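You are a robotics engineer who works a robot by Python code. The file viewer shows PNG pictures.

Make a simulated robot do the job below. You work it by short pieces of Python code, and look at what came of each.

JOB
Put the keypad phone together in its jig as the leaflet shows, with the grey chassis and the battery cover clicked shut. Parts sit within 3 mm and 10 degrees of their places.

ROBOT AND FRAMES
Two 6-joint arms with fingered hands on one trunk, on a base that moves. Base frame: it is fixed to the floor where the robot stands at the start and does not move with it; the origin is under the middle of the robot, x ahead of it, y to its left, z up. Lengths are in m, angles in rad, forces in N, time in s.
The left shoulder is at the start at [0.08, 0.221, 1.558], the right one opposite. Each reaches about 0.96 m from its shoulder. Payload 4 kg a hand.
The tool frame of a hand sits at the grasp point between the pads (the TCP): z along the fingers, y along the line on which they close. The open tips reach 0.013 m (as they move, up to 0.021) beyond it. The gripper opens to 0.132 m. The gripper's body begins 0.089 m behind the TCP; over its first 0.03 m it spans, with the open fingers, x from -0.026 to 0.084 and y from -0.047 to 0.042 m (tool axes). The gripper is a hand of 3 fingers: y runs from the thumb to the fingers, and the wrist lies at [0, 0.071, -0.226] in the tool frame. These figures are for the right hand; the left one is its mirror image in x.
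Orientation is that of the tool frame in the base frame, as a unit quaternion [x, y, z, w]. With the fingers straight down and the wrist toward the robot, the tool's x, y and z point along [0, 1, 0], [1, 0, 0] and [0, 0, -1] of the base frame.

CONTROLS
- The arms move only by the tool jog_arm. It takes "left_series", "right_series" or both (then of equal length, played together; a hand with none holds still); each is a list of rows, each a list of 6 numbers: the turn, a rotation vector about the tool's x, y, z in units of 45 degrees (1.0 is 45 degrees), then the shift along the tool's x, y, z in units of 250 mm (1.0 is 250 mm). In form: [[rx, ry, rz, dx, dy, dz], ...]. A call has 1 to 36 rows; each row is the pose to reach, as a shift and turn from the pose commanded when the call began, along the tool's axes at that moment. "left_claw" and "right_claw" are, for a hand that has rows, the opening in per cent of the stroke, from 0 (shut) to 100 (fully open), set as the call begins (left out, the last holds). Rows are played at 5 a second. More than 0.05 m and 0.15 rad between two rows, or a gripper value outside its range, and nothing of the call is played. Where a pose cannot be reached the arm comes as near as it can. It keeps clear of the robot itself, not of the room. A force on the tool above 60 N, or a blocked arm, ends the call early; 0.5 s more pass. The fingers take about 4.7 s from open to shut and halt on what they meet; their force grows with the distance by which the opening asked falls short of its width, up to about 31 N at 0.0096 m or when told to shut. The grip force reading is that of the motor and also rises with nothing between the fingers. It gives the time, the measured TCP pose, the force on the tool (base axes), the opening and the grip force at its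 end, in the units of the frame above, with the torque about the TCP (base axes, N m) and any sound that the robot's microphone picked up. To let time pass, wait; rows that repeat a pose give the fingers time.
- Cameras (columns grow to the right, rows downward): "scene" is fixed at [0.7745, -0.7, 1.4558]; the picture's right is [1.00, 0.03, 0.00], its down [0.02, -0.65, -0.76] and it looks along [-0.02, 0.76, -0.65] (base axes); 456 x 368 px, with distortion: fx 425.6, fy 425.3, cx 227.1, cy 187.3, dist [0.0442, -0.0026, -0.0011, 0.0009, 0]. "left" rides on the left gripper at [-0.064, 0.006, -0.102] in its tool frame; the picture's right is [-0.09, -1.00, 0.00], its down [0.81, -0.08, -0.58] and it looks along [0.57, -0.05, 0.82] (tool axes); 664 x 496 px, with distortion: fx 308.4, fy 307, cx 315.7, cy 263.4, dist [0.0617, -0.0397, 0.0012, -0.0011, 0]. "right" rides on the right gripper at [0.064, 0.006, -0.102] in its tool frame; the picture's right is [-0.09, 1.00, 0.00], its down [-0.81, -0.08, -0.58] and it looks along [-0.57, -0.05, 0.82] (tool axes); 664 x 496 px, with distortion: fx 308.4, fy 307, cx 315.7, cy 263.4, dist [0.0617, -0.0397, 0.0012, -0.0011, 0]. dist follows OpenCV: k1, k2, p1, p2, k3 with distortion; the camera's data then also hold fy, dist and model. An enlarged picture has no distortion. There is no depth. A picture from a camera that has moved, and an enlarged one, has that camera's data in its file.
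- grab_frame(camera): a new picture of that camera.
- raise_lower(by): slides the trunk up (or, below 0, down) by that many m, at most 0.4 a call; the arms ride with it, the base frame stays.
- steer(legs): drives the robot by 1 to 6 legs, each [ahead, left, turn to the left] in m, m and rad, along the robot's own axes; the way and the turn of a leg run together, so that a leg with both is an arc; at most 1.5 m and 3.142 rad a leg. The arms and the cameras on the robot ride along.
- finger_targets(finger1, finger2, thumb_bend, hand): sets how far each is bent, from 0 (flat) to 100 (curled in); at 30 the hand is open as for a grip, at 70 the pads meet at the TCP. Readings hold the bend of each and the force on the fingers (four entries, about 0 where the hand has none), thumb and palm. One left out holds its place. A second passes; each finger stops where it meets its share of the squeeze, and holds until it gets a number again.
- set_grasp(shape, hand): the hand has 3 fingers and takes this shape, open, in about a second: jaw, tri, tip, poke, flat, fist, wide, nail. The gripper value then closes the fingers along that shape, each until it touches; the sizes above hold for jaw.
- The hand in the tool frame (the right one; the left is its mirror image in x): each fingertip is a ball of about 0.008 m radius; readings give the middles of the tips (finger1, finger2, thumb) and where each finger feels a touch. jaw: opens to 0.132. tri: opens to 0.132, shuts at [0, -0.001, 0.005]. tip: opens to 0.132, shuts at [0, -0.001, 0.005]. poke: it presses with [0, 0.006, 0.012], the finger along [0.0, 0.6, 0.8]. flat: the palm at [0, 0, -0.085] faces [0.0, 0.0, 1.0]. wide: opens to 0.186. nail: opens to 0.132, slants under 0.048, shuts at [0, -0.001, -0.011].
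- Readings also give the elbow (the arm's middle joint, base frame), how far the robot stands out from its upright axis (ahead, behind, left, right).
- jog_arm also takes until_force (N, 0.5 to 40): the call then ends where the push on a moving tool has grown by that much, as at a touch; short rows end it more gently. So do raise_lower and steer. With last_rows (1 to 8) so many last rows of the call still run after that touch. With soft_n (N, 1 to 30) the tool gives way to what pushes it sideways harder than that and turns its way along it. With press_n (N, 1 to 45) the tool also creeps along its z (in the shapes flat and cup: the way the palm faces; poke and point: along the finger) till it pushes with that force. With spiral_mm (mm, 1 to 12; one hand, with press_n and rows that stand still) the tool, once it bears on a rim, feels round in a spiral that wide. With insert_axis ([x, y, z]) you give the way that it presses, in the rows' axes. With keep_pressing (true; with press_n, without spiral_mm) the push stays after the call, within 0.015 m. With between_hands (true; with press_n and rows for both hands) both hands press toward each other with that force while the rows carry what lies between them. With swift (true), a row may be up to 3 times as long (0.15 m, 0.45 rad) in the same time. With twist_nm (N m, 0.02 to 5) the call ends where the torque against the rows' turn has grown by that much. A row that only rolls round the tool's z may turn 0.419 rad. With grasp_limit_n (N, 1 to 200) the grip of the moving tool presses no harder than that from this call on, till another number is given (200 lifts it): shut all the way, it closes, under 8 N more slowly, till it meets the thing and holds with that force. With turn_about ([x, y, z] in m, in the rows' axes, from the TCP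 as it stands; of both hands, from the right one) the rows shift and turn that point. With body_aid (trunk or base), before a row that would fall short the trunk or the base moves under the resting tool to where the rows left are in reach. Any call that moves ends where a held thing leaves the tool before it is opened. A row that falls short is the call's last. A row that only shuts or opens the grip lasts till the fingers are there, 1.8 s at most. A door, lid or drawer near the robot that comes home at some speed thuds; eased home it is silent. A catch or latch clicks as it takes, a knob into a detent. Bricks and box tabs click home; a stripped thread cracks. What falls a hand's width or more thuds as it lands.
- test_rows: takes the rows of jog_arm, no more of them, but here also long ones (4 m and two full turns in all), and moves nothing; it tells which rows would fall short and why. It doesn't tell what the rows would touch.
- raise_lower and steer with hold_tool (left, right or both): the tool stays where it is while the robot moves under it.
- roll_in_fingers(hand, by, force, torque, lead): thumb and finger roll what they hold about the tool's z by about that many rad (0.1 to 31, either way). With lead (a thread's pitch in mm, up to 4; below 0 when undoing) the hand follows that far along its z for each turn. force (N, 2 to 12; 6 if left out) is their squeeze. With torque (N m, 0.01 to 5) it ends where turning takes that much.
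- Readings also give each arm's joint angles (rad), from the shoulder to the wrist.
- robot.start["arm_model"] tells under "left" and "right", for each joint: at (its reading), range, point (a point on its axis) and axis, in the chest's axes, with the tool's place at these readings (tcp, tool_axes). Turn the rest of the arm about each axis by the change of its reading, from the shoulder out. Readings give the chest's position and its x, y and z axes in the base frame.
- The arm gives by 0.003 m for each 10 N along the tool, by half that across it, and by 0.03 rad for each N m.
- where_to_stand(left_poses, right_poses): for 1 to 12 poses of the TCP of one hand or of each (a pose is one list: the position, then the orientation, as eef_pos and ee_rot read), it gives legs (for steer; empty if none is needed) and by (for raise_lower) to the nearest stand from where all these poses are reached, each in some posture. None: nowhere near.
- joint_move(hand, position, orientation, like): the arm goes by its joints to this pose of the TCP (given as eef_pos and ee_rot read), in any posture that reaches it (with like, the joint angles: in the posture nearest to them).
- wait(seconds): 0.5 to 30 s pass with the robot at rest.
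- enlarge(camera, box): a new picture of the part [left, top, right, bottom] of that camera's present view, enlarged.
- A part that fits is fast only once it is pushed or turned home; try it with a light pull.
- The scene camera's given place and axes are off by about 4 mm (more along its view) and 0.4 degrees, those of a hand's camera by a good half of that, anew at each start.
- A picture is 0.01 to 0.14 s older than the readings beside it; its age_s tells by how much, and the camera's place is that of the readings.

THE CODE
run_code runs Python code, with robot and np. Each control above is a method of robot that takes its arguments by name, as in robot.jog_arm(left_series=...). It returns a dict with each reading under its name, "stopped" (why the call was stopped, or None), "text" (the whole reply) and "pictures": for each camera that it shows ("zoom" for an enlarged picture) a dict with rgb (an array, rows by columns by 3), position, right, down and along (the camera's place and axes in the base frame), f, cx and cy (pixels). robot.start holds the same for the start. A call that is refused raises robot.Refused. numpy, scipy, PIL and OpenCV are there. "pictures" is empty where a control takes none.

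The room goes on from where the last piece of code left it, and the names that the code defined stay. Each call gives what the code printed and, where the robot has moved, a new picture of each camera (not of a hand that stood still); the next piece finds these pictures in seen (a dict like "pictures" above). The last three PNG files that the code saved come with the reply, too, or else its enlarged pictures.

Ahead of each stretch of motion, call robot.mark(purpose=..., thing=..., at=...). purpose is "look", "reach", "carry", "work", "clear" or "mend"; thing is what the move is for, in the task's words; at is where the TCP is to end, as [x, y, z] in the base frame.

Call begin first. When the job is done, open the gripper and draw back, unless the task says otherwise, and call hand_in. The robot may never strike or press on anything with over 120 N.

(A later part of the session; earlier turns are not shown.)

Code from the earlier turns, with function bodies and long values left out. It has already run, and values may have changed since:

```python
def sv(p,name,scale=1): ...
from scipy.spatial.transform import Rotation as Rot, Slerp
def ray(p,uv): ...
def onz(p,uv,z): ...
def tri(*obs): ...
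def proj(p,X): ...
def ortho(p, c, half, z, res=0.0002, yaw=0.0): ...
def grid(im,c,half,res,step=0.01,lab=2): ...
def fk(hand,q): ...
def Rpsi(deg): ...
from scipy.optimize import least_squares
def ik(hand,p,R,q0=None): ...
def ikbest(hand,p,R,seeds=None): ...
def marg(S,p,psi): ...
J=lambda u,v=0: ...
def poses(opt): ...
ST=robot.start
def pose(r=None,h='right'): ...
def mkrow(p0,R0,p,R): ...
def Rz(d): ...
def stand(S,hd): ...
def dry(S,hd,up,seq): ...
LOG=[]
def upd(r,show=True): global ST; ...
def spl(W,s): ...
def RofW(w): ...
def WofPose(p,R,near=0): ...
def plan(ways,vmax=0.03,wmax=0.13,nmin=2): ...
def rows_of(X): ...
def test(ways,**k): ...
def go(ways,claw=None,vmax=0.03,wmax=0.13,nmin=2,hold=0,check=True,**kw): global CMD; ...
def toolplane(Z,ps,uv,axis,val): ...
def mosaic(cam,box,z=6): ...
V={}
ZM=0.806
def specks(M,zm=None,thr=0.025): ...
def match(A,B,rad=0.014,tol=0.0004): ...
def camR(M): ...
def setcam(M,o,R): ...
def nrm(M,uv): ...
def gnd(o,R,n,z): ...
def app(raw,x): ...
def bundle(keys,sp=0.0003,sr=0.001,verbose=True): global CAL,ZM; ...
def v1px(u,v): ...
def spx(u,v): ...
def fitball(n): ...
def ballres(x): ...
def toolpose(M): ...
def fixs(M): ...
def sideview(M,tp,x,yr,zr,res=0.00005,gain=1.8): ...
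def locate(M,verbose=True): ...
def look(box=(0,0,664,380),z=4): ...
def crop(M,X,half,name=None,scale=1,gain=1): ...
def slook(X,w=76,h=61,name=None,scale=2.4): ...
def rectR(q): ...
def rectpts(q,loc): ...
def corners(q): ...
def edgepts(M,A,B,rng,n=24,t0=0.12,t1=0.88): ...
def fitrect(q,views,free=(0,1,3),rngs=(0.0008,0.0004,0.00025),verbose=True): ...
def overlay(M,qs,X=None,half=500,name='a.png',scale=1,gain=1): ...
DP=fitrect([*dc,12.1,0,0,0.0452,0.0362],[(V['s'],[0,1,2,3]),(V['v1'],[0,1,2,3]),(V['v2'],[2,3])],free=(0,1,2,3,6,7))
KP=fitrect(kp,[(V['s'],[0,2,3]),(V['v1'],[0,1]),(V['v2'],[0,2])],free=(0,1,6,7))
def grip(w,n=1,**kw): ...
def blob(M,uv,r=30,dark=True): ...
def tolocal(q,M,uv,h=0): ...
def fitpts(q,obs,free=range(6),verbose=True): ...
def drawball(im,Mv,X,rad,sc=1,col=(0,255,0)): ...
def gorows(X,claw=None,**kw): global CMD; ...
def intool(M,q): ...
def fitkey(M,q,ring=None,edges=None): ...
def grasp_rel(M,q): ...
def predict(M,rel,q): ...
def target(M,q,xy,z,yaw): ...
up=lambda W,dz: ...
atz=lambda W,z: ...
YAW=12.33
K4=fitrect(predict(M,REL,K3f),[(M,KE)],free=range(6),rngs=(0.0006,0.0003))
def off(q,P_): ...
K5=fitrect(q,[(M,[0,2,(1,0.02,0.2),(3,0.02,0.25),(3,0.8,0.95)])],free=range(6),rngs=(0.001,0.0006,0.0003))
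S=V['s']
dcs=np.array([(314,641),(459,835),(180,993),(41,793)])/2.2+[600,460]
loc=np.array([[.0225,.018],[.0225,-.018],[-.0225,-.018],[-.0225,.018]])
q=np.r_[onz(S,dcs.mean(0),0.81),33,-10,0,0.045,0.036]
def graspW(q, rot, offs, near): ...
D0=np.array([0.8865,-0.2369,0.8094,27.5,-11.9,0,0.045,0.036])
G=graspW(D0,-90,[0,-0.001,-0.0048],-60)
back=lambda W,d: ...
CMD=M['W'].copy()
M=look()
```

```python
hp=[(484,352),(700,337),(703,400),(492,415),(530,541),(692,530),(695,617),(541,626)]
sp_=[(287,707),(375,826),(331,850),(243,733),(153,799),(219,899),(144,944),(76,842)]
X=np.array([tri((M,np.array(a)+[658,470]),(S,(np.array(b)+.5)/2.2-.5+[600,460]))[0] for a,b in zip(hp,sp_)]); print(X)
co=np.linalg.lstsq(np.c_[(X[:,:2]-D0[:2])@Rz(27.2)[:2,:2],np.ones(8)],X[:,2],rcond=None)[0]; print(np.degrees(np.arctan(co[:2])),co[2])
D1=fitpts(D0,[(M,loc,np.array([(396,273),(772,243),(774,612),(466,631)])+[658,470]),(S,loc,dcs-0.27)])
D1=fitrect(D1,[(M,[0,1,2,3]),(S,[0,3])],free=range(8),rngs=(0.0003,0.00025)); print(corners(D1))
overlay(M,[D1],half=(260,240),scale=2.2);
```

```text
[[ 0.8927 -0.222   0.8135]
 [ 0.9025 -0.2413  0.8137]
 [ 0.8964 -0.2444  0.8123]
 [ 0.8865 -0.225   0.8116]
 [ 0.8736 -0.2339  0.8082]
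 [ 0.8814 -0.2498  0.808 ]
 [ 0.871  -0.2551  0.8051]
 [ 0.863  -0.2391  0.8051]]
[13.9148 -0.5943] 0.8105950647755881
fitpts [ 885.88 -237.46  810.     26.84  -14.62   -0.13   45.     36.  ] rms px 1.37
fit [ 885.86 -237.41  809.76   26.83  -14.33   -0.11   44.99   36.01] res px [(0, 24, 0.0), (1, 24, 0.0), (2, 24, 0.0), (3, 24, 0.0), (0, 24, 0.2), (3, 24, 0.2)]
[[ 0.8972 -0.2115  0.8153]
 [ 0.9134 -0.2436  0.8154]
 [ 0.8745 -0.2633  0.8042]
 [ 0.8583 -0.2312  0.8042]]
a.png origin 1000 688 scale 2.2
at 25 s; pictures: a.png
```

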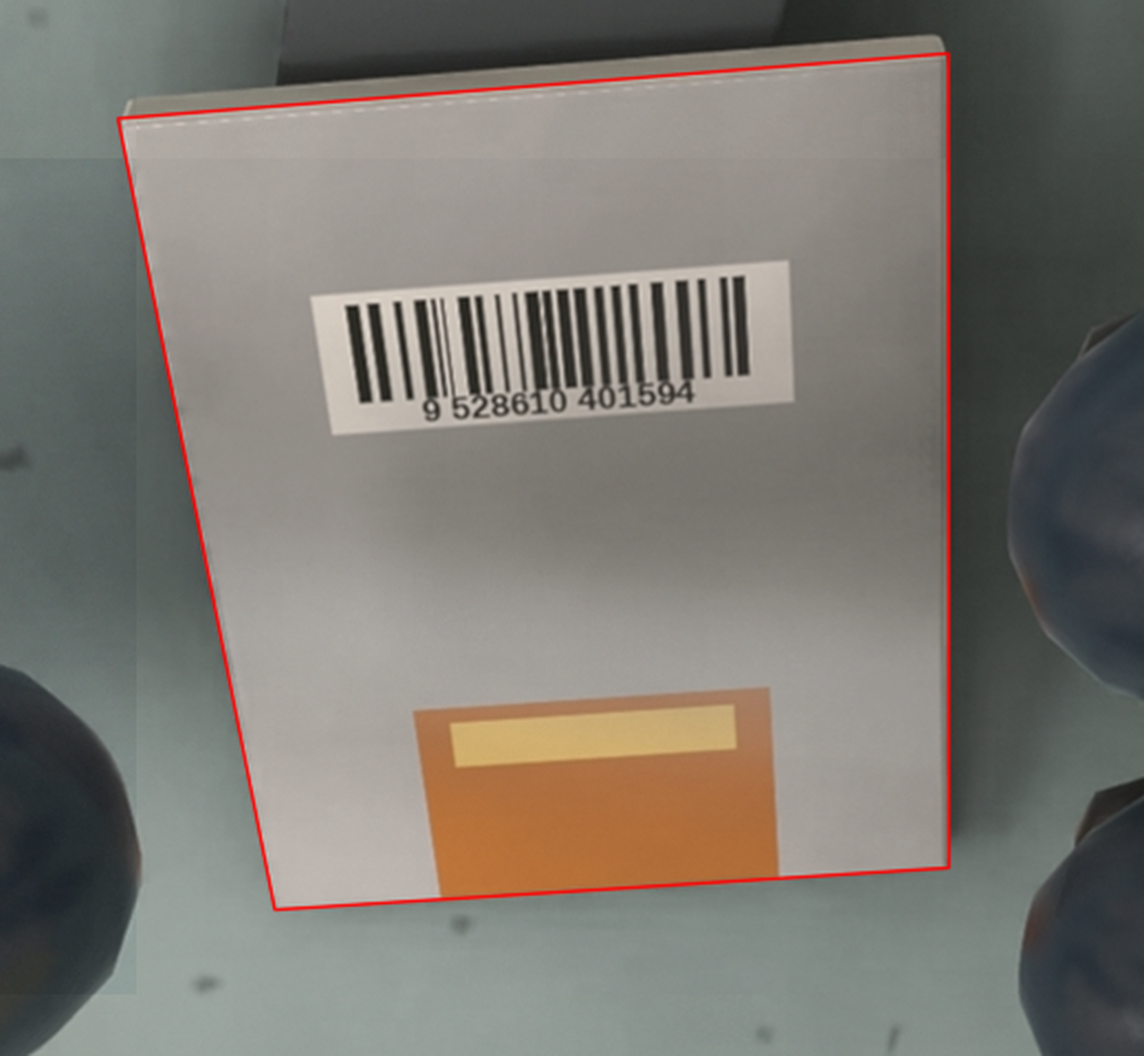

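```python
CMD=M['W'].copy()
G=graspW(D1,-90,[0,-0.0005,-0.0047],-60); print(G)
go([G],vmax=0.007)
M=look(); DE=[0,2,(1,0.02,0.12),(3,0.7,0.95),(3,0.01,0.06),(1,0.47,0.55)]
print(intool(M,D1)*1000, Rot.from_matrix(Rpsi(-90)@grasp_rel(M,D1)[1]).as_rotvec(degrees=True)); overlay(M,[D1],half=(500,400));
```

```text
[  0.8871  -0.2373   0.8052 -63.1793  -0.1037  14.3257]
t 26.3 p [ 0.8873 -0.2397  0.8049] psi -63.11 z [ 0.2229  0.1085 -0.9688] F [-0.3, 1.0, -0.3] w 0.0359 g 0.1 stop None
   tips [[0.0121, 0.0264, -0.0107], [-0.0121, 0.0257, -0.0114], [0.0004, -0.0264, -0.0118]] ff [0.0, 0.0, 0.0, 0.0, 0.0, 0.1]
    right joints allow a turn about the tool's z of: [1.745, -4.014]
    err [ 0.0002 -0.0024 -0.0003  0.1034 -0.1426  0.0267]
specks 79 of 105 rms 0.065 
 tool [  0.8866  -0.2376   0.8049 -63.0712  -0.1269  14.498 ] 
 vs cam reading [-0.8813  1.9511  0.6964  0.0115 -0.0066  0.1423] 
 vs cmd [-0.554  -0.2788 -0.3081  0.108  -0.0232  0.1723]
v10
[ 0.6927 -0.4975 -4.8429] [-0.0039  0.1725 -0.1074]
a.png origin 752 611 scale 1
at 26 s; pictures: scene, right, a.png
```

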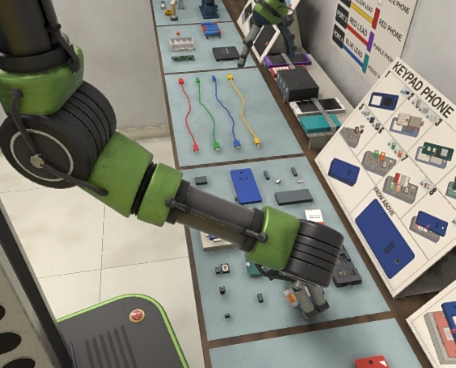

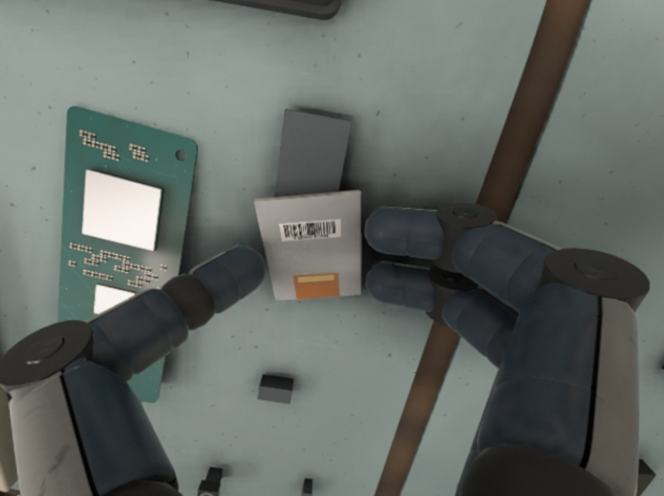

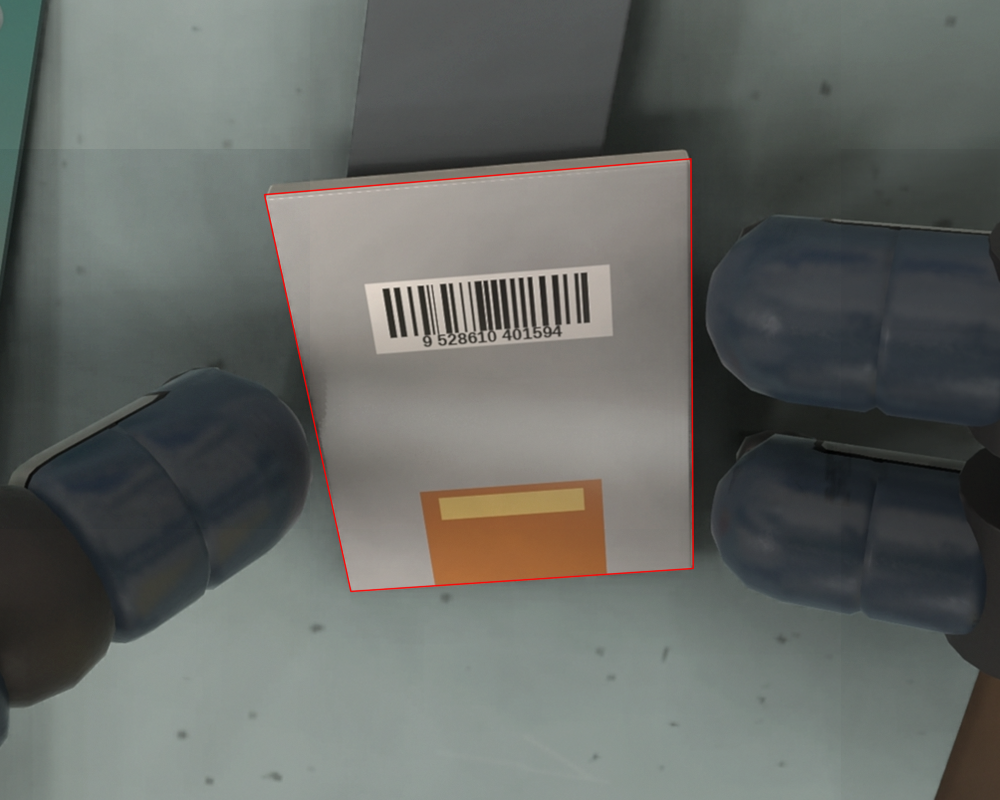

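```python
r=grip(0.021,grasp_limit_n=5)
M=look()
q=D1.copy(); q[:3]=rectpts(D1,[0,0.001])[0]
D2=fitrect(q,[(M,DE)],free=(0,1,3),rngs=(0.001,0.0004))
D2=fitrect(D2,[(M,DE)],free=range(6),rngs=(0.0004,0.0003)); print(intool(M,D2)*1000); overlay(M,[D2],half=(500,400));
```

```text
t 27.3 p [ 0.8871 -0.2396  0.8053] psi -63.11 z [ 0.2229  0.1085 -0.9688] F [-0.6, -0.3, 1.4] w 0.0273 g 4.2 stop None
   tips [[0.012, 0.0208, -0.0105], [-0.0127, 0.0199, -0.0114], [0.0, -0.0215, -0.0123]] ff [1.6, 1.3, 0.0, 0.1, 3.2, 0.1]
    right_mean force: [-0.21, -0.23, 0.62] | right_touch: [[0.0137, 0.0162, -0.004], [-0.0122, 0.016, -0.0068], [-0.0022, -0.0198, -0.0031]] | right joints allow a turn about the tool's z of: [1.745, -4.014]
specks 80 of 107 rms 0.066 
 tool [  0.8863  -0.2376   0.8053 -63.0654  -0.1302  14.4215] 
 vs cam reading [-0.9244  1.8621  0.7211  0.0061 -0.0054  0.1294] 
 vs cmd [-0.8044 -0.2398  0.057   0.1139 -0.0265  0.0958]
v11
fit [ 885.41 -236.34  809.76   26.49  -14.33   -0.11   44.99   36.01] res px [(0, 24, 1.0), (2, 22, 3.0), (1, 24, 0.1), (3, 24, 2.9), (3, 24, 0.1), (1, 24, 0.4)]
fit [ 885.44 -236.32  809.47   26.38  -12.39   -1.63   44.99   36.01] res px [(0, 24, 0.2), (2, 22, 0.2), (1, 24, 0.1), (3, 24, 0.1), (3, 24, 0.1), (1, 24, 0.4)]
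[ 0.8339 -1.5148 -4.1275]
a.png origin 741 606 scale 1
at 27 s; pictures: scene, right, a.png
```

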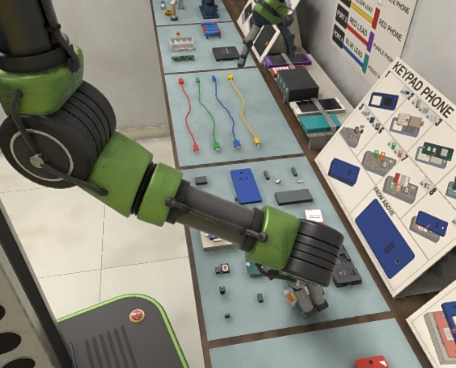

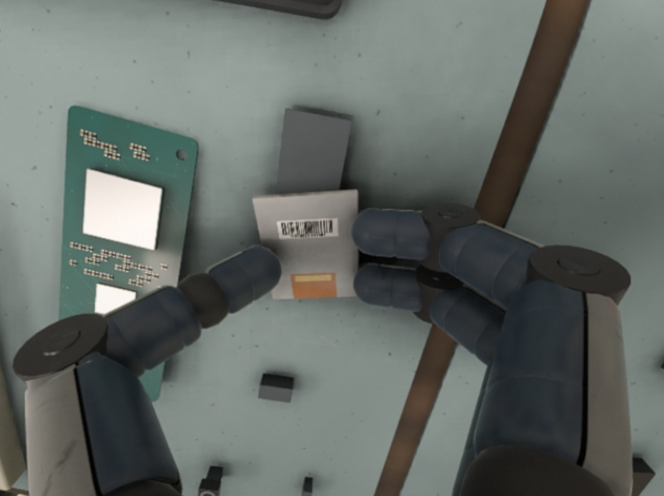

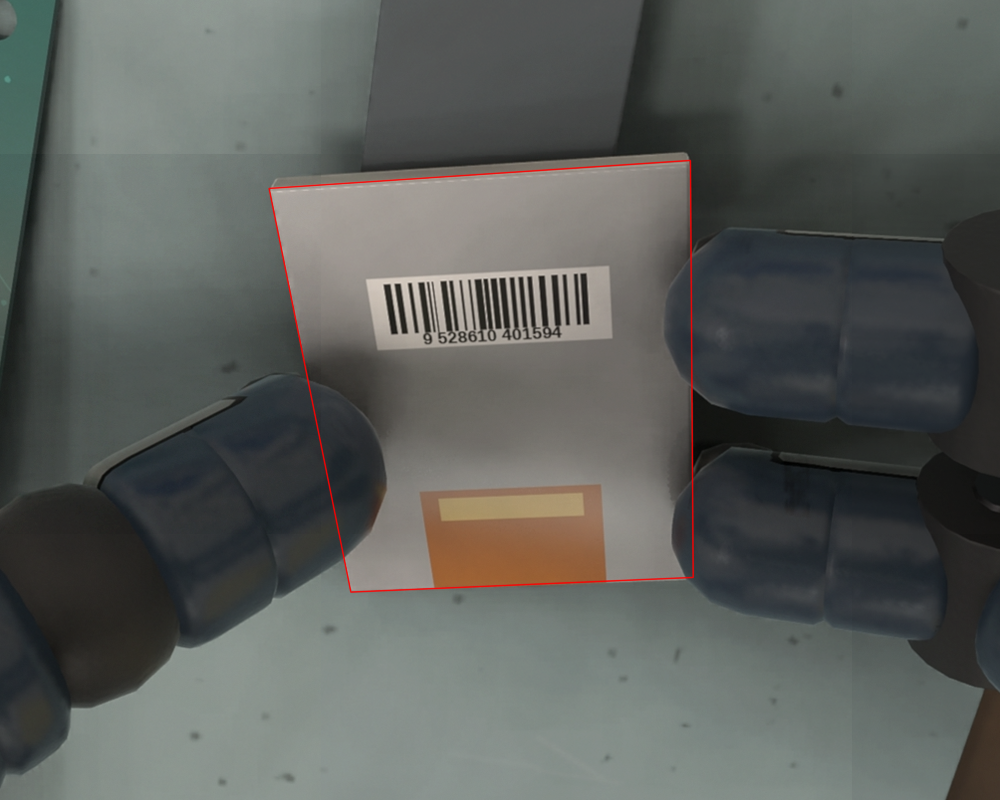

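```python
def Wexact(p,R,near):
    W=WofPose(p,R,near); s=least_squares(lambda x:Rot.from_matrix(RofW(np.r_[0,0,0,x]).T@R).as_rotvec(),W[3:]); W[3:]=s.x; return W
def target6(rel,xy,z,yaw,near,pitch=0,roll=0):
    Rq=rectR([0,0,0,yaw,pitch,roll]); R=Rq@rel[1].T; return Wexact(np.array([xy[0],xy[1],z])-R@rel[0],R,near)
REL=grasp_rel(M,D2); CMD=M['W'].copy()
T=target6(REL,DP,0.8295,YAW,-78); print(T)
robot.mark(purpose='carry',thing='display',at=[T[0],T[1],0.8205])
go([atz(back(CMD,0.02),0.845),atz(T,0.848),T],vmax=0.011)
M=look(); q=predict(M,REL,D2)
D3=fitrect(q,[(M,DE)],free=range(6),rngs=(0.0006,0.0004,0.0003)); print(intool(M,D3)*1000); off(D3,DP); overlay(M,[D3,DP],half=(500,450));
```

```text
[  0.7903  -0.0803   0.8253 -77.144    1.6155   2.0476]
t 32.1 p [ 0.7928 -0.0809  0.8262] psi -77.10 z [ 0.0258  0.0391 -0.9989] F [0.2, -0.7, 0.1] w 0.0265 g 6.0 stop None
   tips [[0.012, 0.0208, -0.0105], [-0.0127, 0.0199, -0.0114], [0.0, -0.0215, -0.0123]] ff [2.5, 1.3, 0.0, 0.0, 4.0, 0.1]
    right_touch: [[0.0119, 0.0155, -0.0035], [-0.0116, 0.0155, -0.0042], [-0.0014, -0.0198, -0.0029]] | right joints allow a turn about the tool's z of: [0.873, -5.061]
    err [ 0.0025 -0.0006  0.0009  0.0144  0.2425 -0.1073]
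specks 79 of 103 rms 0.068 
 tool [  0.7916  -0.0803   0.8263 -77.0936   1.7746   2.0097] 
 vs cam reading [ 0.6181 -0.0573  1.3505 -0.0061 -0.1256  0.0387] 
 vs cmd [ 1.2362  0.0264  0.9608  0.0505  0.1591 -0.0379]
v12
fit [791.95 -78.82 830.19  12.86  -1.42   0.05  44.99  36.01] res px [(0, 24, 0.0), (2, 24, 0.1), (1, 24, 0.1), (3, 24, 0.0), (3, 24, 0.1), (1, 24, 0.1)]
[ 0.817  -1.4692 -3.8542]
offset u 1.21 v -0.29 z 9.33 yaw 0.57
a.png origin 742 555 scale 1
at 32 s; pictures: scene, right, a.png
```

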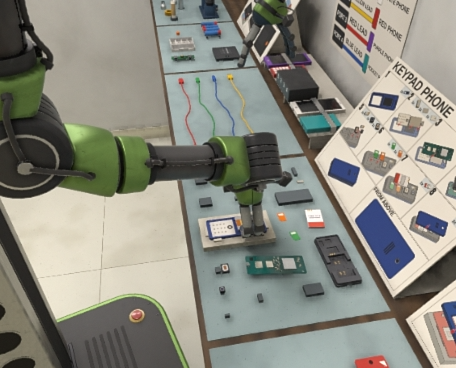

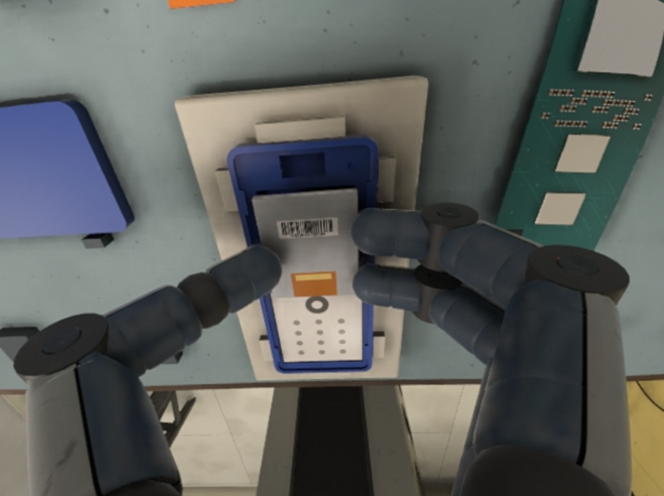

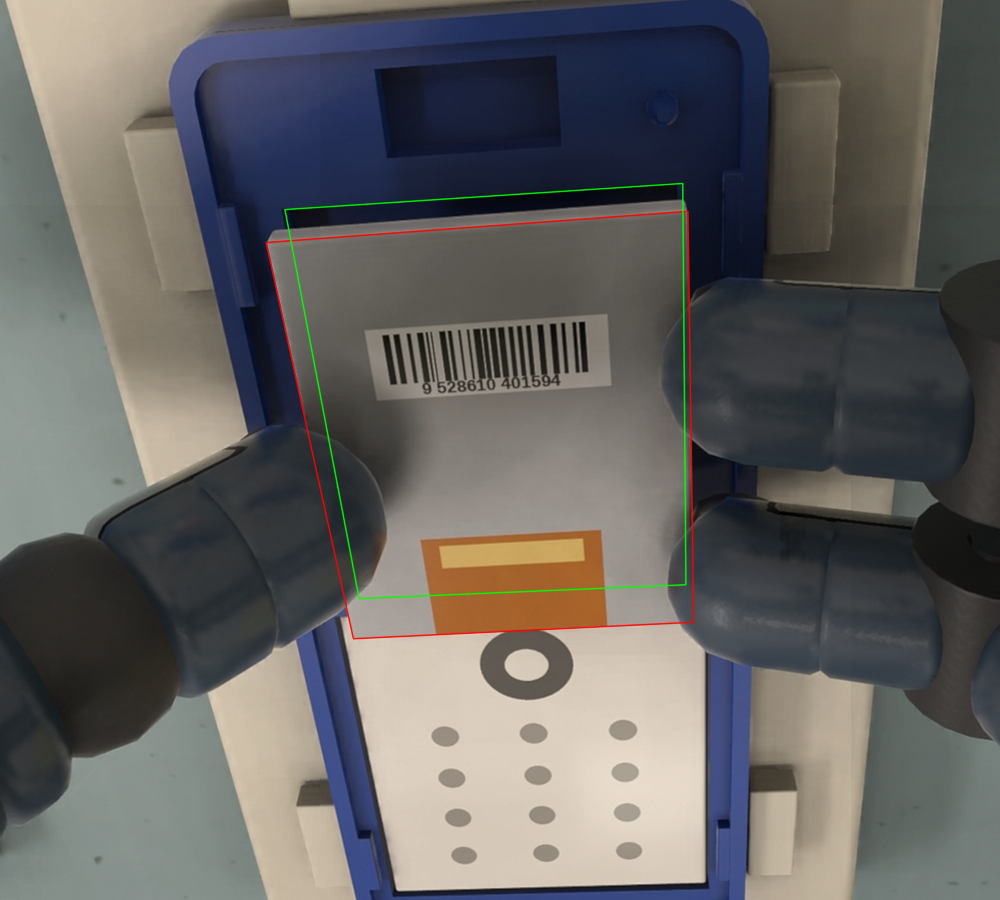

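```python
ec=np.array([onz(M,np.array(uv)+[742,555],DP[2]) for uv in [(375,69),(556,56),(561,146),(388,158)]])
EP=fitrect(np.r_[ec.mean(0),YAW,0,0,0.0075,0.0155],[(M,[0,1,2,3]),(S,[0,1,2,3])],free=(0,1,2,6,7),rngs=(0.0005,0.0003))
print('pin',tri((M,(742+664,555+113)),(S,spx(984,799))))
REL=grasp_rel(M,D3); CMD=M['W'].copy()
T=target6(REL,DP,0.8245,YAW,-78); print(T)
go([T],nmin=3)
M=look(); D4=fitrect(predict(M,REL,D3),[(M,DE)],free=range(6),rngs=(0.0005,0.0003)); print(intool(M,D4)*1000); off(D4,DP); overlay(M,[D4,DP],half=(500,450));
```

```text
fit [820.82 -71.92 820.64  12.33   0.     0.     7.89  15.86] res px [(0, 24, 0.0), (1, 24, 0.0), (2, 24, 0.0), (3, 24, 0.0), (0, 24, 0.5), (1, 24, 0.2), (2, 24, 0.5), (3, 24, 0.5)]
pin (array([ 0.8235, -0.0889,  0.8224]), [np.float64(0.00021835379203311204), np.float64(0.00021835379203319886)])
[  0.7902  -0.0803   0.8206 -77.6478   1.7285   0.5858]
t 33.1 p [ 0.7905 -0.0812  0.8195] psi -77.70 z [ 0.0111  0.0274 -0.9996] F [0.7, -1.0, 0.4] w 0.0265 g 5.6 stop None
   tips [[0.012, 0.0208, -0.0105], [-0.0127, 0.0199, -0.0114], [0.0, -0.0215, -0.0123]] ff [2.5, 2.1, 0.1, 0.0, 3.9, 0.0]
    right_touch: [[0.0117, 0.0166, -0.0033], [-0.0118, 0.0181, -0.0037], [-0.0015, -0.0198, -0.0032]] | right joints allow a turn about the tool's z of: [0.873, -5.061]
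    err [ 0.0003 -0.0009 -0.0011 -0.0642 -0.333   0.3713]
specks 68 of 92 rms 0.080 
 tool [  0.7906  -0.0807   0.8197 -77.6028   1.4637   0.8643] 
 vs cam reading [-0.4822  2.1994  1.7801  0.0014 -0.0743 -0.0504] 
 vs cmd [ 0.3927 -0.4536 -0.9258  0.0451 -0.2649  0.2784]
v13
fit [791.26 -79.19 823.66  12.37   0.22  -0.2   44.99  36.01] res px [(0, 24, 0.1), (2, 24, 0.1), (1, 24, 0.2), (3, 24, 0.0), (3, 24, 0.0), (1, 24, 0.5)]
[ 1.0141 -1.4781 -3.936 ]
offset u 0.46 v -0.50 z 2.79 yaw 0.08
a.png origin 741 553 scale 1
at 33 s; pictures: scene, right, a.png
```

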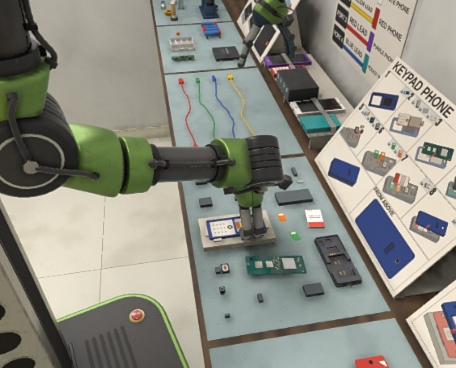

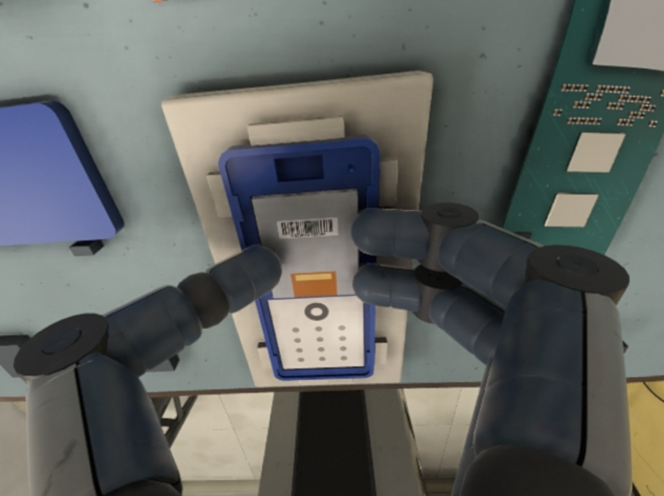

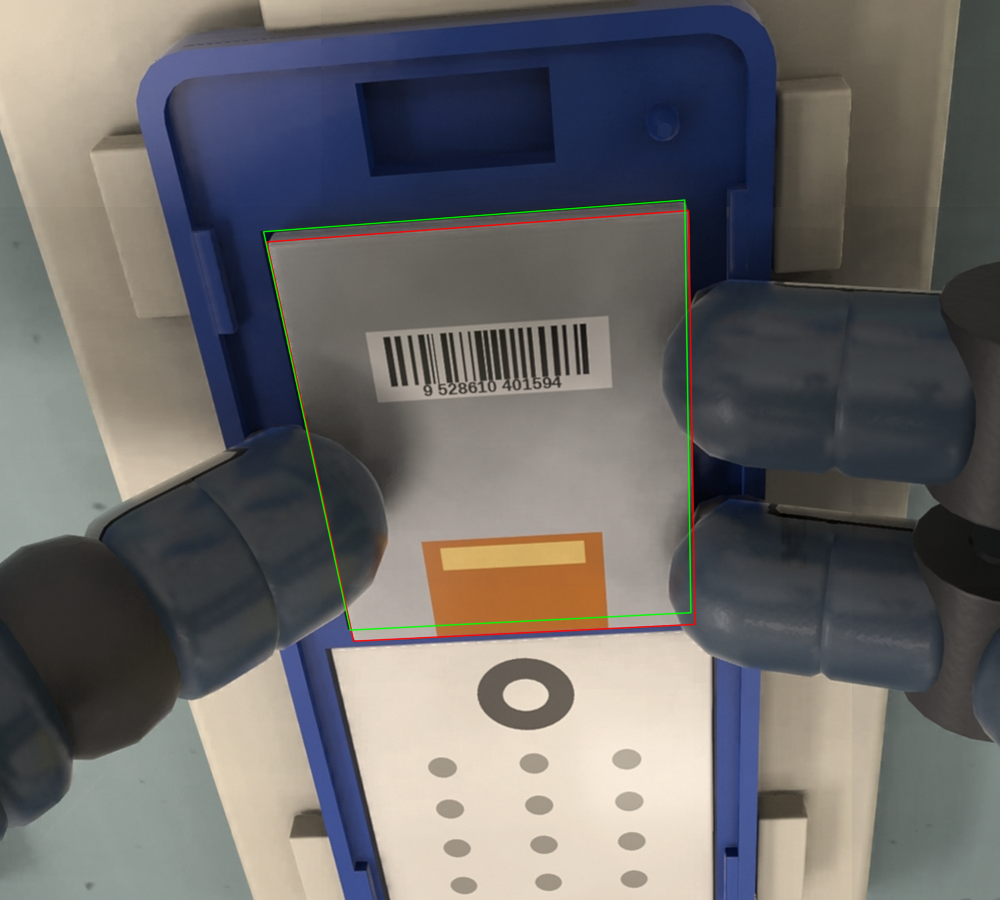

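```python
def nudge(M,du,dv,dz,dyaw=0,n=1,**kw):
    global CMD
    CMD=M['W'].copy(); T=CMD.copy(); T[:3]+=Rz(YAW)@np.array([du,dv,dz])/1000; T[3]+=dyaw
    return gorows([CMD+(T-CMD)*(i+1)/n for i in range(n)],**kw)
nudge(M,-0.46,0.45,0.2)
M=look(); D4=fitrect(predict(M,REL,D3),[(M,DE)],free=range(6),rngs=(0.0005,0.0003)); print(intool(M,D4)*1000); off(D4,DP); fitrect(EP,[(M,[0,1,2,3])],free=(0,1));
```

```text
t 33.6 p [ 0.79   -0.0813  0.8211] psi -77.70 z [ 0.0111  0.0274 -0.9996] F [-0.5, 0.2, -0.3] w 0.0265 g 5.1 stop None
   tips [[0.012, 0.0208, -0.0105], [-0.0127, 0.0199, -0.0114], [0.0, -0.0215, -0.0123]] ff [2.4, 1.4, 0.0, 0.1, 4.1, 0.1]
    right_touch: [[0.0127, 0.016, -0.004], [-0.0115, 0.0158, -0.0047], [-0.0017, -0.021, -0.0034]] | right joints allow a turn about the tool's z of: [0.873, -5.061]
    err [-0.0001 -0.0009  0.0012 -0.1092 -0.0681  0.0929]
specks 68 of 87 rms 0.071 
 tool [  0.7894  -0.0805   0.8199 -77.6046   1.4432   0.8532] 
 vs cam reading [-0.9326  0.3528  0.3153  0.0512 -0.0467  0.0684] 
 vs cmd [-0.7184 -0.0667  0.0697 -0.0018 -0.0204 -0.0111]
v14
fit [790.   -78.92 823.89  12.37   0.14  -0.25  44.99  36.01] res px [(0, 24, 0.2), (2, 24, 0.1), (1, 24, 0.2), (3, 24, 0.1), (3, 24, 0.1), (1, 24, 0.4)]
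[ 1.0116 -1.4771 -3.9039]
offset u -0.71 v 0.04 z 3.03 yaw 0.08
fit [820.69 -71.94 820.64  12.33   0.     0.     7.89  15.86] res px [(0, 24, 0.2), (1, 24, 0.1), (2, 24, 0.1), (3, 24, 0.1)]
at 34 s; pictures: scene, 483_zoom.png, 484_zoom.png, 485_zoom.png
```

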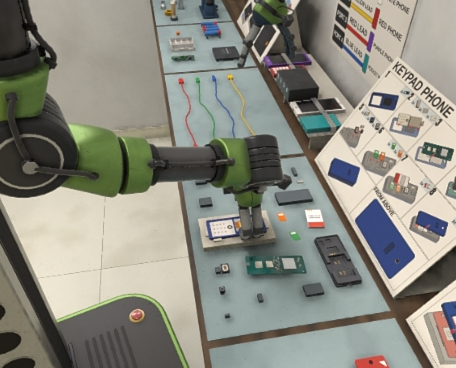

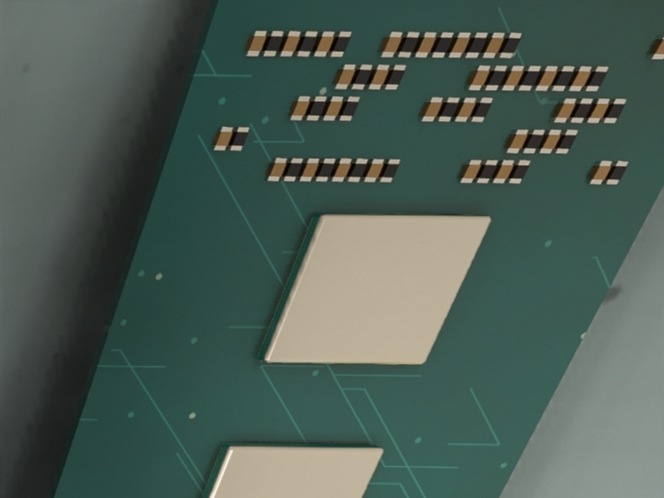

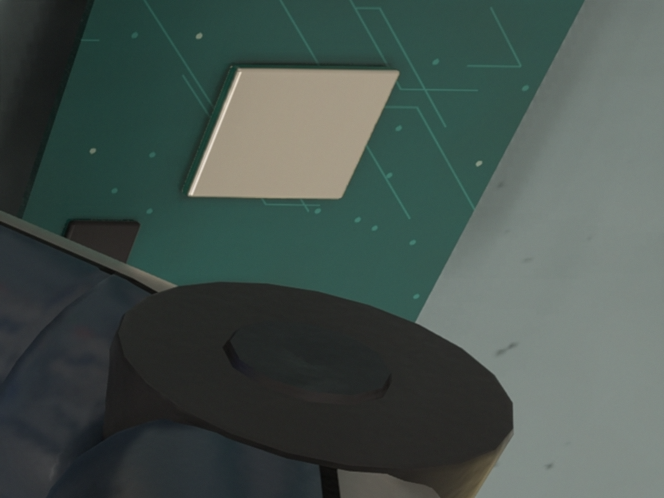

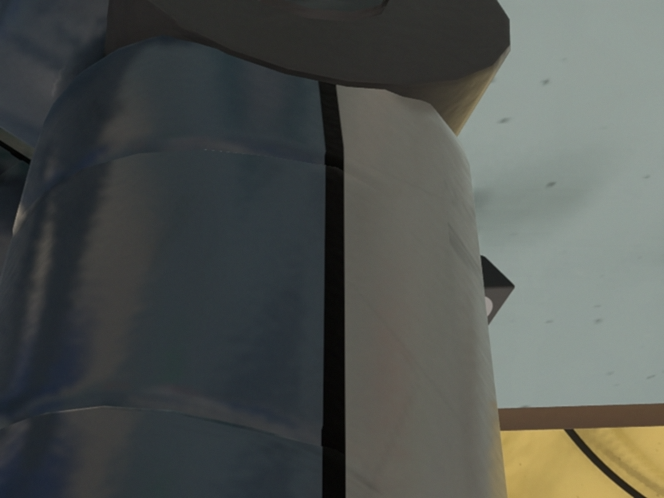

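```python
print([ (l['clock'],l['right_joint angles'],l['chest position']) for l in LOG[-3:]])
nudge(M,0.5,0,0)
print(ST['right_joint angles'],ST['chest position'])
M=look(); D4=fitrect(predict(M,REL,D3),[(M,DE)],free=range(6),rngs=(0.0005,0.0003)); print(intool(M,D4)*1000); off(D4,DP); fitrect(EP,[(M,[0,1,2,3])],free=(0,1)); overlay(M,[D4,DP],half=(300,300));
```

```text
[(32.1, [-0.017, -0.223, 0.0, 1.506, 0.77, -1.143, 1.555], [0.3919, -0.1311, 1.5579]), (33.1, [-0.019, -0.209, 0.0, 1.475, 0.768, -1.14, 1.564], [0.392, -0.131, 1.5579]), (33.6, [-0.023, -0.213, 0.0, 1.478, 0.768, -1.138, 1.567], [0.3919, -0.1311, 1.5579])]
t 34.1 p [ 0.7905 -0.0816  0.8209] psi -77.70 z [ 0.0089  0.0291 -0.9995] F [0.4, 0.8, 1.0] w 0.0265 g 4.6 stop None
   tips [[0.012, 0.0208, -0.0105], [-0.0127, 0.0199, -0.0114], [0.0, -0.0215, -0.0123]] ff [2.5, 2.1, 0.1, 0.1, 4.1, 0.0]
    right_touch: [[0.0119, 0.0156, -0.0037], [-0.0121, 0.0181, -0.004], [-0.0011, -0.0197, -0.0032]] | right joints allow a turn about the tool's z of: [0.873, -5.061]
    err [ 0.0006 -0.0012  0.001  -0.1074  0.0785  0.0023]
[-0.019, -0.211, 0.0, 1.475, 0.768, -1.14, 1.564] [0.3918, -0.1311, 1.558]
specks 70 of 92 rms 0.073 
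 tool [  0.7899  -0.0808   0.8197 -77.5905   1.4784   0.8832] 
 vs cam reading [-0.8882  0.3721  0.2996  0.0533 -0.0457  0.0655] 
 vs cmd [ 0.0017 -0.4281 -0.2466  0.0141  0.0351  0.03  ]
v15
fit [790.46 -79.25 823.62  12.38   0.25  -0.09  44.99  36.01] res px [(0, 24, 0.2), (2, 24, 0.1), (1, 24, 0.2), (3, 24, 0.1), (3, 24, 0.0), (1, 24, 0.3)]
[ 0.978  -1.4759 -3.8715]
offset u -0.34 v -0.38 z 2.75 yaw 0.09
fit [820.98 -72.04 820.64  12.33   0.     0.     7.89  15.86] res px [(0, 24, 0.2), (1, 24, 0.1), (2, 24, 0.1), (3, 24, 0.1)]
a.png origin 941 703 scale 1
at 34 s; pictures: scene, a.png
```

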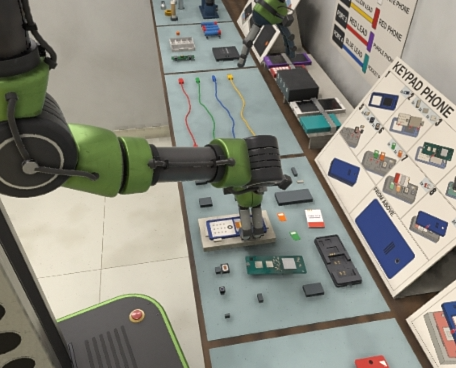

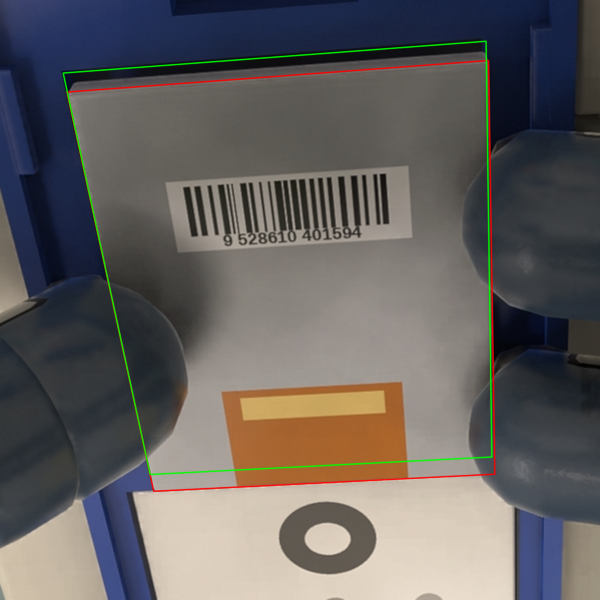

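```python
Mv=V['v12']
stp=np.array([onz(Mv,np.array(uv)+[742,555],0.8202) for uv in [(775,82),(840,78),(833,249),(768,253)]])
SP=fitrect(np.r_[stp.mean(0),YAW,0,0,0.016,0.005],[(Mv,[0,1,2]),(S,[0,1,2])],free=(0,1,2,6),rngs=(0.0005,0.0003))
for k in ('v12','v13','v14','v15'):
    print(k); Mv=V[k]
    off(fitrect(EP,[(Mv,[0,1,2,3])],free=(0,1),verbose=False),EP)
    off(fitrect(SP,[(Mv,[0,1,2])],free=(0,1),verbose=False),SP)
    off(fitrect(K5,[(Mv,[1,2,3])],free=(0,1),verbose=False),K5)
Z6=mosaic('right',[220,140,400,310],6); setcam(Z6,M['position'],camR(M)); sv(((Z6['rgb']/255.)**.6*255).astype(np.uint8),'a.png')
```

```text
fit [ 819.51 -102.89  820.01   12.33    0.      0.     15.87    5.  ] res px [(0, 24, 0.0), (1, 24, 0.1), (2, 24, 0.0), (0, 24, 0.0), (1, 24, 0.0), (2, 24, 0.0)]
v12
offset u -0.01 v 0.01 z 0.00 yaw 0.00
offset u 0.00 v -0.00 z 0.00 yaw 0.00
offset u -0.18 v -0.00 z 0.00 yaw 0.00
v13
offset u -0.01 v 0.01 z 0.00 yaw 0.00
offset u 0.01 v 0.01 z 0.00 yaw 0.00
offset u -0.24 v -0.01 z 0.00 yaw 0.00
v14
offset u -0.13 v 0.01 z 0.00 yaw 0.00
offset u 0.01 v 0.01 z 0.00 yaw 0.00
offset u -0.34 v -0.01 z 0.00 yaw 0.00
v15
offset u 0.13 v -0.15 z 0.00 yaw 0.00
offset u 0.02 v 0.02 z 0.00 yaw 0.00
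offset u -0.09 v -0.20 z 0.00 yaw 0.00
at 34 s; pictures: a.png
```

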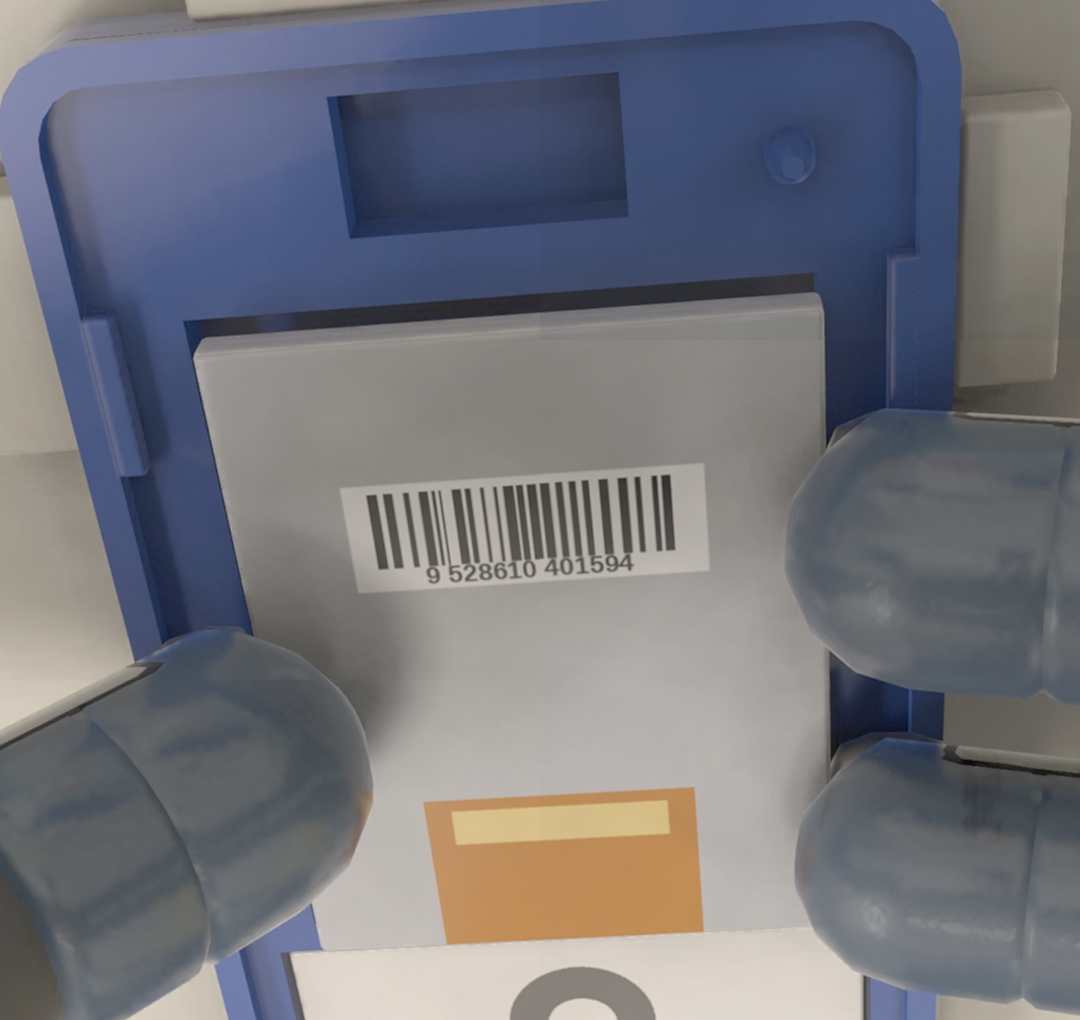

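```python
def shell(M):
    e=fitrect(EP,[(M,[0,1,2,3])],free=(0,1),verbose=False); return e[:3]-EP[:3]
nudge(M,0.33,0.2,0.3,n=2)
print(ST['right_joint angles'],ST['chest position'])
M=look(); D4=fitrect(predict(M,REL,D3),[(M,DE)],free=range(6),rngs=(0.0005,0.0003)); sh=shell(M); print(sh*1000); q=DP.copy(); q[:3]+=sh; d=off(D4,q); overlay(M,[D4,q],half=(300,300));
```

```text
t 34.5 p [ 0.7903 -0.0812  0.8212] psi -77.59 z [ 0.0071  0.0269 -0.9996] F [-0.4, 0.5, 0.6] w 0.0265 g 5.0 stop None
   tips [[0.012, 0.0208, -0.0105], [-0.0127, 0.0199, -0.0114], [0.0, -0.0215, -0.0123]] ff [2.5, 1.4, 0.1, 0.1, 3.9, 0.1]
    right_touch: [[0.0122, 0.0157, -0.0038], [-0.0123, 0.0152, -0.0042], [0.0007, -0.0198, -0.0019]] | right joints allow a turn about the tool's z of: [0.873, -5.061]
    err [ 0.0002 -0.0007  0.0012 -0.0076 -0.0591 -0.1527]
[-0.021, -0.211, 0.0, 1.477, 0.768, -1.14, 1.567] [0.3919, -0.1311, 1.5579]
specks 69 of 91 rms 0.068 
 tool [  0.7897  -0.0804   0.82   -77.6061   1.4533   0.8726] 
 vs cam reading [-0.9293  0.3704  0.3373  0.0532 -0.0458  0.0673] 
 vs cmd [-0.4342  0.1009  0.0474 -0.0156 -0.0251 -0.0106]
v16
fit [790.35 -78.87 824.01  12.37   0.1   -0.24  44.99  36.01] res px [(0, 24, 0.0), (2, 24, 0.1), (1, 24, 0.2), (3, 24, 0.0), (3, 24, 0.1), (1, 24, 0.4)]
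[ 0.2219 -0.1556  0.    ]
offset u -0.55 v 0.21 z 3.15 yaw 0.08
a.png origin 941 703 scale 1
at 35 s; pictures: scene, a.png
```

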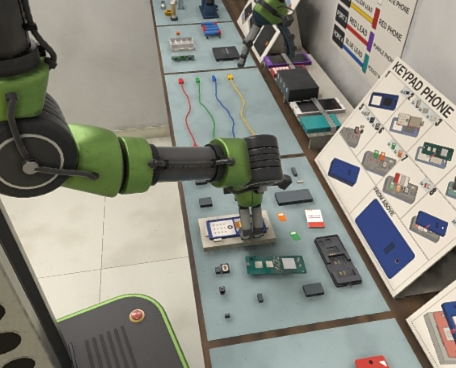

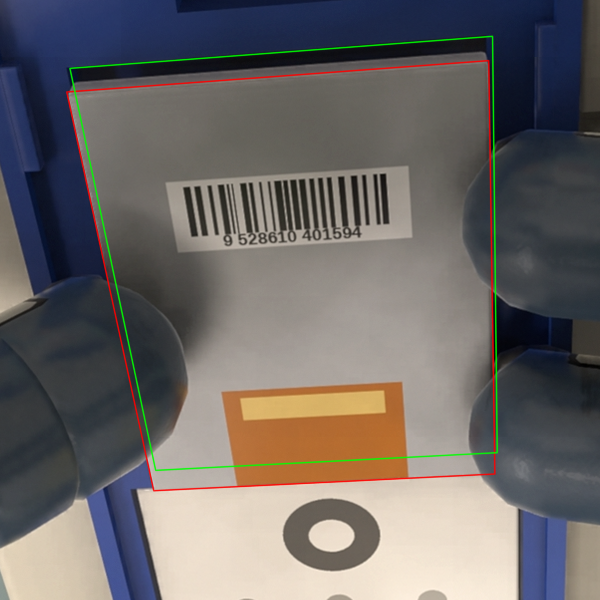

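```python
def Tm(W): T=np.eye(4); T[:3,:3]=RofW(W); T[:3,3]=W[:3]; return T
Cc=Tm(V['v3']['W']); moves={4,6,7,9,10,12,13,14,15,16}
for k in range(4,17):
    Mv=V['v%d'%k]
    if k in moves: Cc=Cc@np.linalg.inv(Tm(V['v%d'%(k-1)]['W']))@Tm(Mv['cmd'])
    A=Tm(Mv['W']); print(k,'move' if k in moves else 'grip',np.round((Mv['W'][:3]-V['v%d'%(k-1)]['W'][:3])*1000,1),'err',np.round((A[:3,3]-Cc[:3,3])*1000,2),np.round(Rot.from_matrix(A[:3,:3]@Cc[:3,:3].T).as_rotvec(degrees=True),2),'reading-true',np.round((Mv['pose'][0]-Mv['W'][:3])*1000,1))
```

```text
4 move [ 4.6 -4.6 -2.8] err [ 0.51  0.03 -0.34] [-0.12 -0.04 -0.04] reading-true [ 0.3 -0.4 -0.4]
5 grip [-0.1  0.3  0.4] err [0.43 0.31 0.07] [-0.1  -0.03 -0.02] reading-true [ 0.4 -0.5 -0.4]
6 move [ 41.  -86.   14.4] err [0.35 0.42 0.57] [-0.11 -0.05  0.05] reading-true [ 1.1 -1.2  0.5]
7 move [ 0.5 -0.2 -3.8] err [0.41 0.48 0.32] [-0.12 -0.1   0.05] reading-true [ 0.7 -0.9  0.9]
8 grip [ 0.1  0.  -0.1] err [0.51 0.53 0.24] [-0.13 -0.09  0.07] reading-true [ 0.6 -0.9  0.9]
9 move [ 140.4 -147.5    1.6] err [-0.26  1.3   0.29] [ 0.08  0.07 -0.13] reading-true [ 0.7 -2.2 -0.2]
10 move [  3.    0.8 -16.9] err [-0.83  1.03 -0.02] [ 0.13 -0.1  -0.03] reading-true [ 0.7 -2.1 -0. ]
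11 grip [-0.3  0.   0.4] err [-1.08  1.07  0.34] [ 0.1  -0.03 -0.02] reading-true [ 0.8 -2.   0. ]
12 move [-94.7 157.3  21. ] err [0.21 1.1  1.52] [0.24 0.04 0.03] reading-true [ 1.2 -0.6 -0.1]
13 move [-1.  -0.5 -6.6] err [0.6  0.67 0.6 ] [ 0.04 -0.28  0.07] reading-true [-0.1 -0.5 -0.2]
14 move [-1.3  0.3  0.3] err [-0.12  0.61  0.67] [ 0.02 -0.28  0.07] reading-true [ 0.6 -0.8  1.2]
15 move [ 0.5 -0.3 -0.2] err [-0.12  0.18  0.42] [ 0.06 -0.3   0.08] reading-true [ 0.6 -0.8  1.2]
16 move [-0.2  0.4  0.3] err [-0.56  0.28  0.47] [ 0.04 -0.3   0.07] reading-true [ 0.6 -0.8  1.2]
at 35 s; pictures: none, as the robot has not moved
```

```python
nudge(M,0.55,-0.15,0.1,n=2)
M=look(); D4=fitrect(predict(M,REL,D3),[(M,DE)],free=range(6),rngs=(0.0005,0.0003)); sh=shell(M); print(sh*1000); q=DP.copy(); q[:3]+=sh; d=off(D4,q)
if abs(d[0])<0.3 and abs(d[1])<0.3:
    robot.mark(purpose='clear',thing='display',at=list(M['W'][:3]))
    grip(0.033); M=look(); q5=D4.copy(); q5[2]=0.8203
    D5=fitrect(q5,[(M,[0,2,(1,0.02,0.2),(3,0.02,0.25),(3,0.8,0.95)])],free=range(6),rngs=(0.001,0.0006,0.0003)); off(D5,q)
overlay(M,[q],half=(450,400),gain=1.3);
```

```text
t 35.2 p [ 0.7912 -0.0797  0.82  ] psi -77.59 z [ 0.0071  0.0269 -0.9996] F [0.6, 0.2, 0.3] w 0.0265 g 4.8 stop None
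   tips [[0.012, 0.0208, -0.0105], [-0.0127, 0.0199, -0.0114], [0.0, -0.0215, -0.0123]] ff [2.5, 1.4, 0.0, 0.0, 4.0, 0.0]
    right_touch: [[0.0117, 0.0157, -0.004], [-0.0121, 0.016, -0.0043], [0.0004, -0.0203, -0.0033]] | right joints allow a turn about the tool's z of: [0.873, -5.061]
    err [ 0.0009  0.0008 -0.0001  0.0081 -0.0341 -0.142 ]
specks 69 of 86 rms 0.070 
 tool [  0.7902  -0.08     0.8205 -77.6055   1.4733   0.8725] 
 vs cam reading [ 0.1103  0.1057  1.5327  0.035  -0.0305  0.0224] 
 vs cmd [-0.0516  0.4698  0.3472  0.0007  0.02   -0.0001]
v17
fit [790.85 -78.43 824.44  12.37   0.11  -0.28  44.99  36.01] res px [(0, 24, 0.2), (2, 24, 0.1), (1, 24, 0.1), (3, 24, 0.1), (3, 24, 0.1), (1, 24, 0.4)]
[ 0.2272 -0.1539  0.    ]
offset u 0.04 v 0.53 z 3.58 yaw 0.08
a.png origin 798 584 scale 1
at 35 s; pictures: scene, a.png
```

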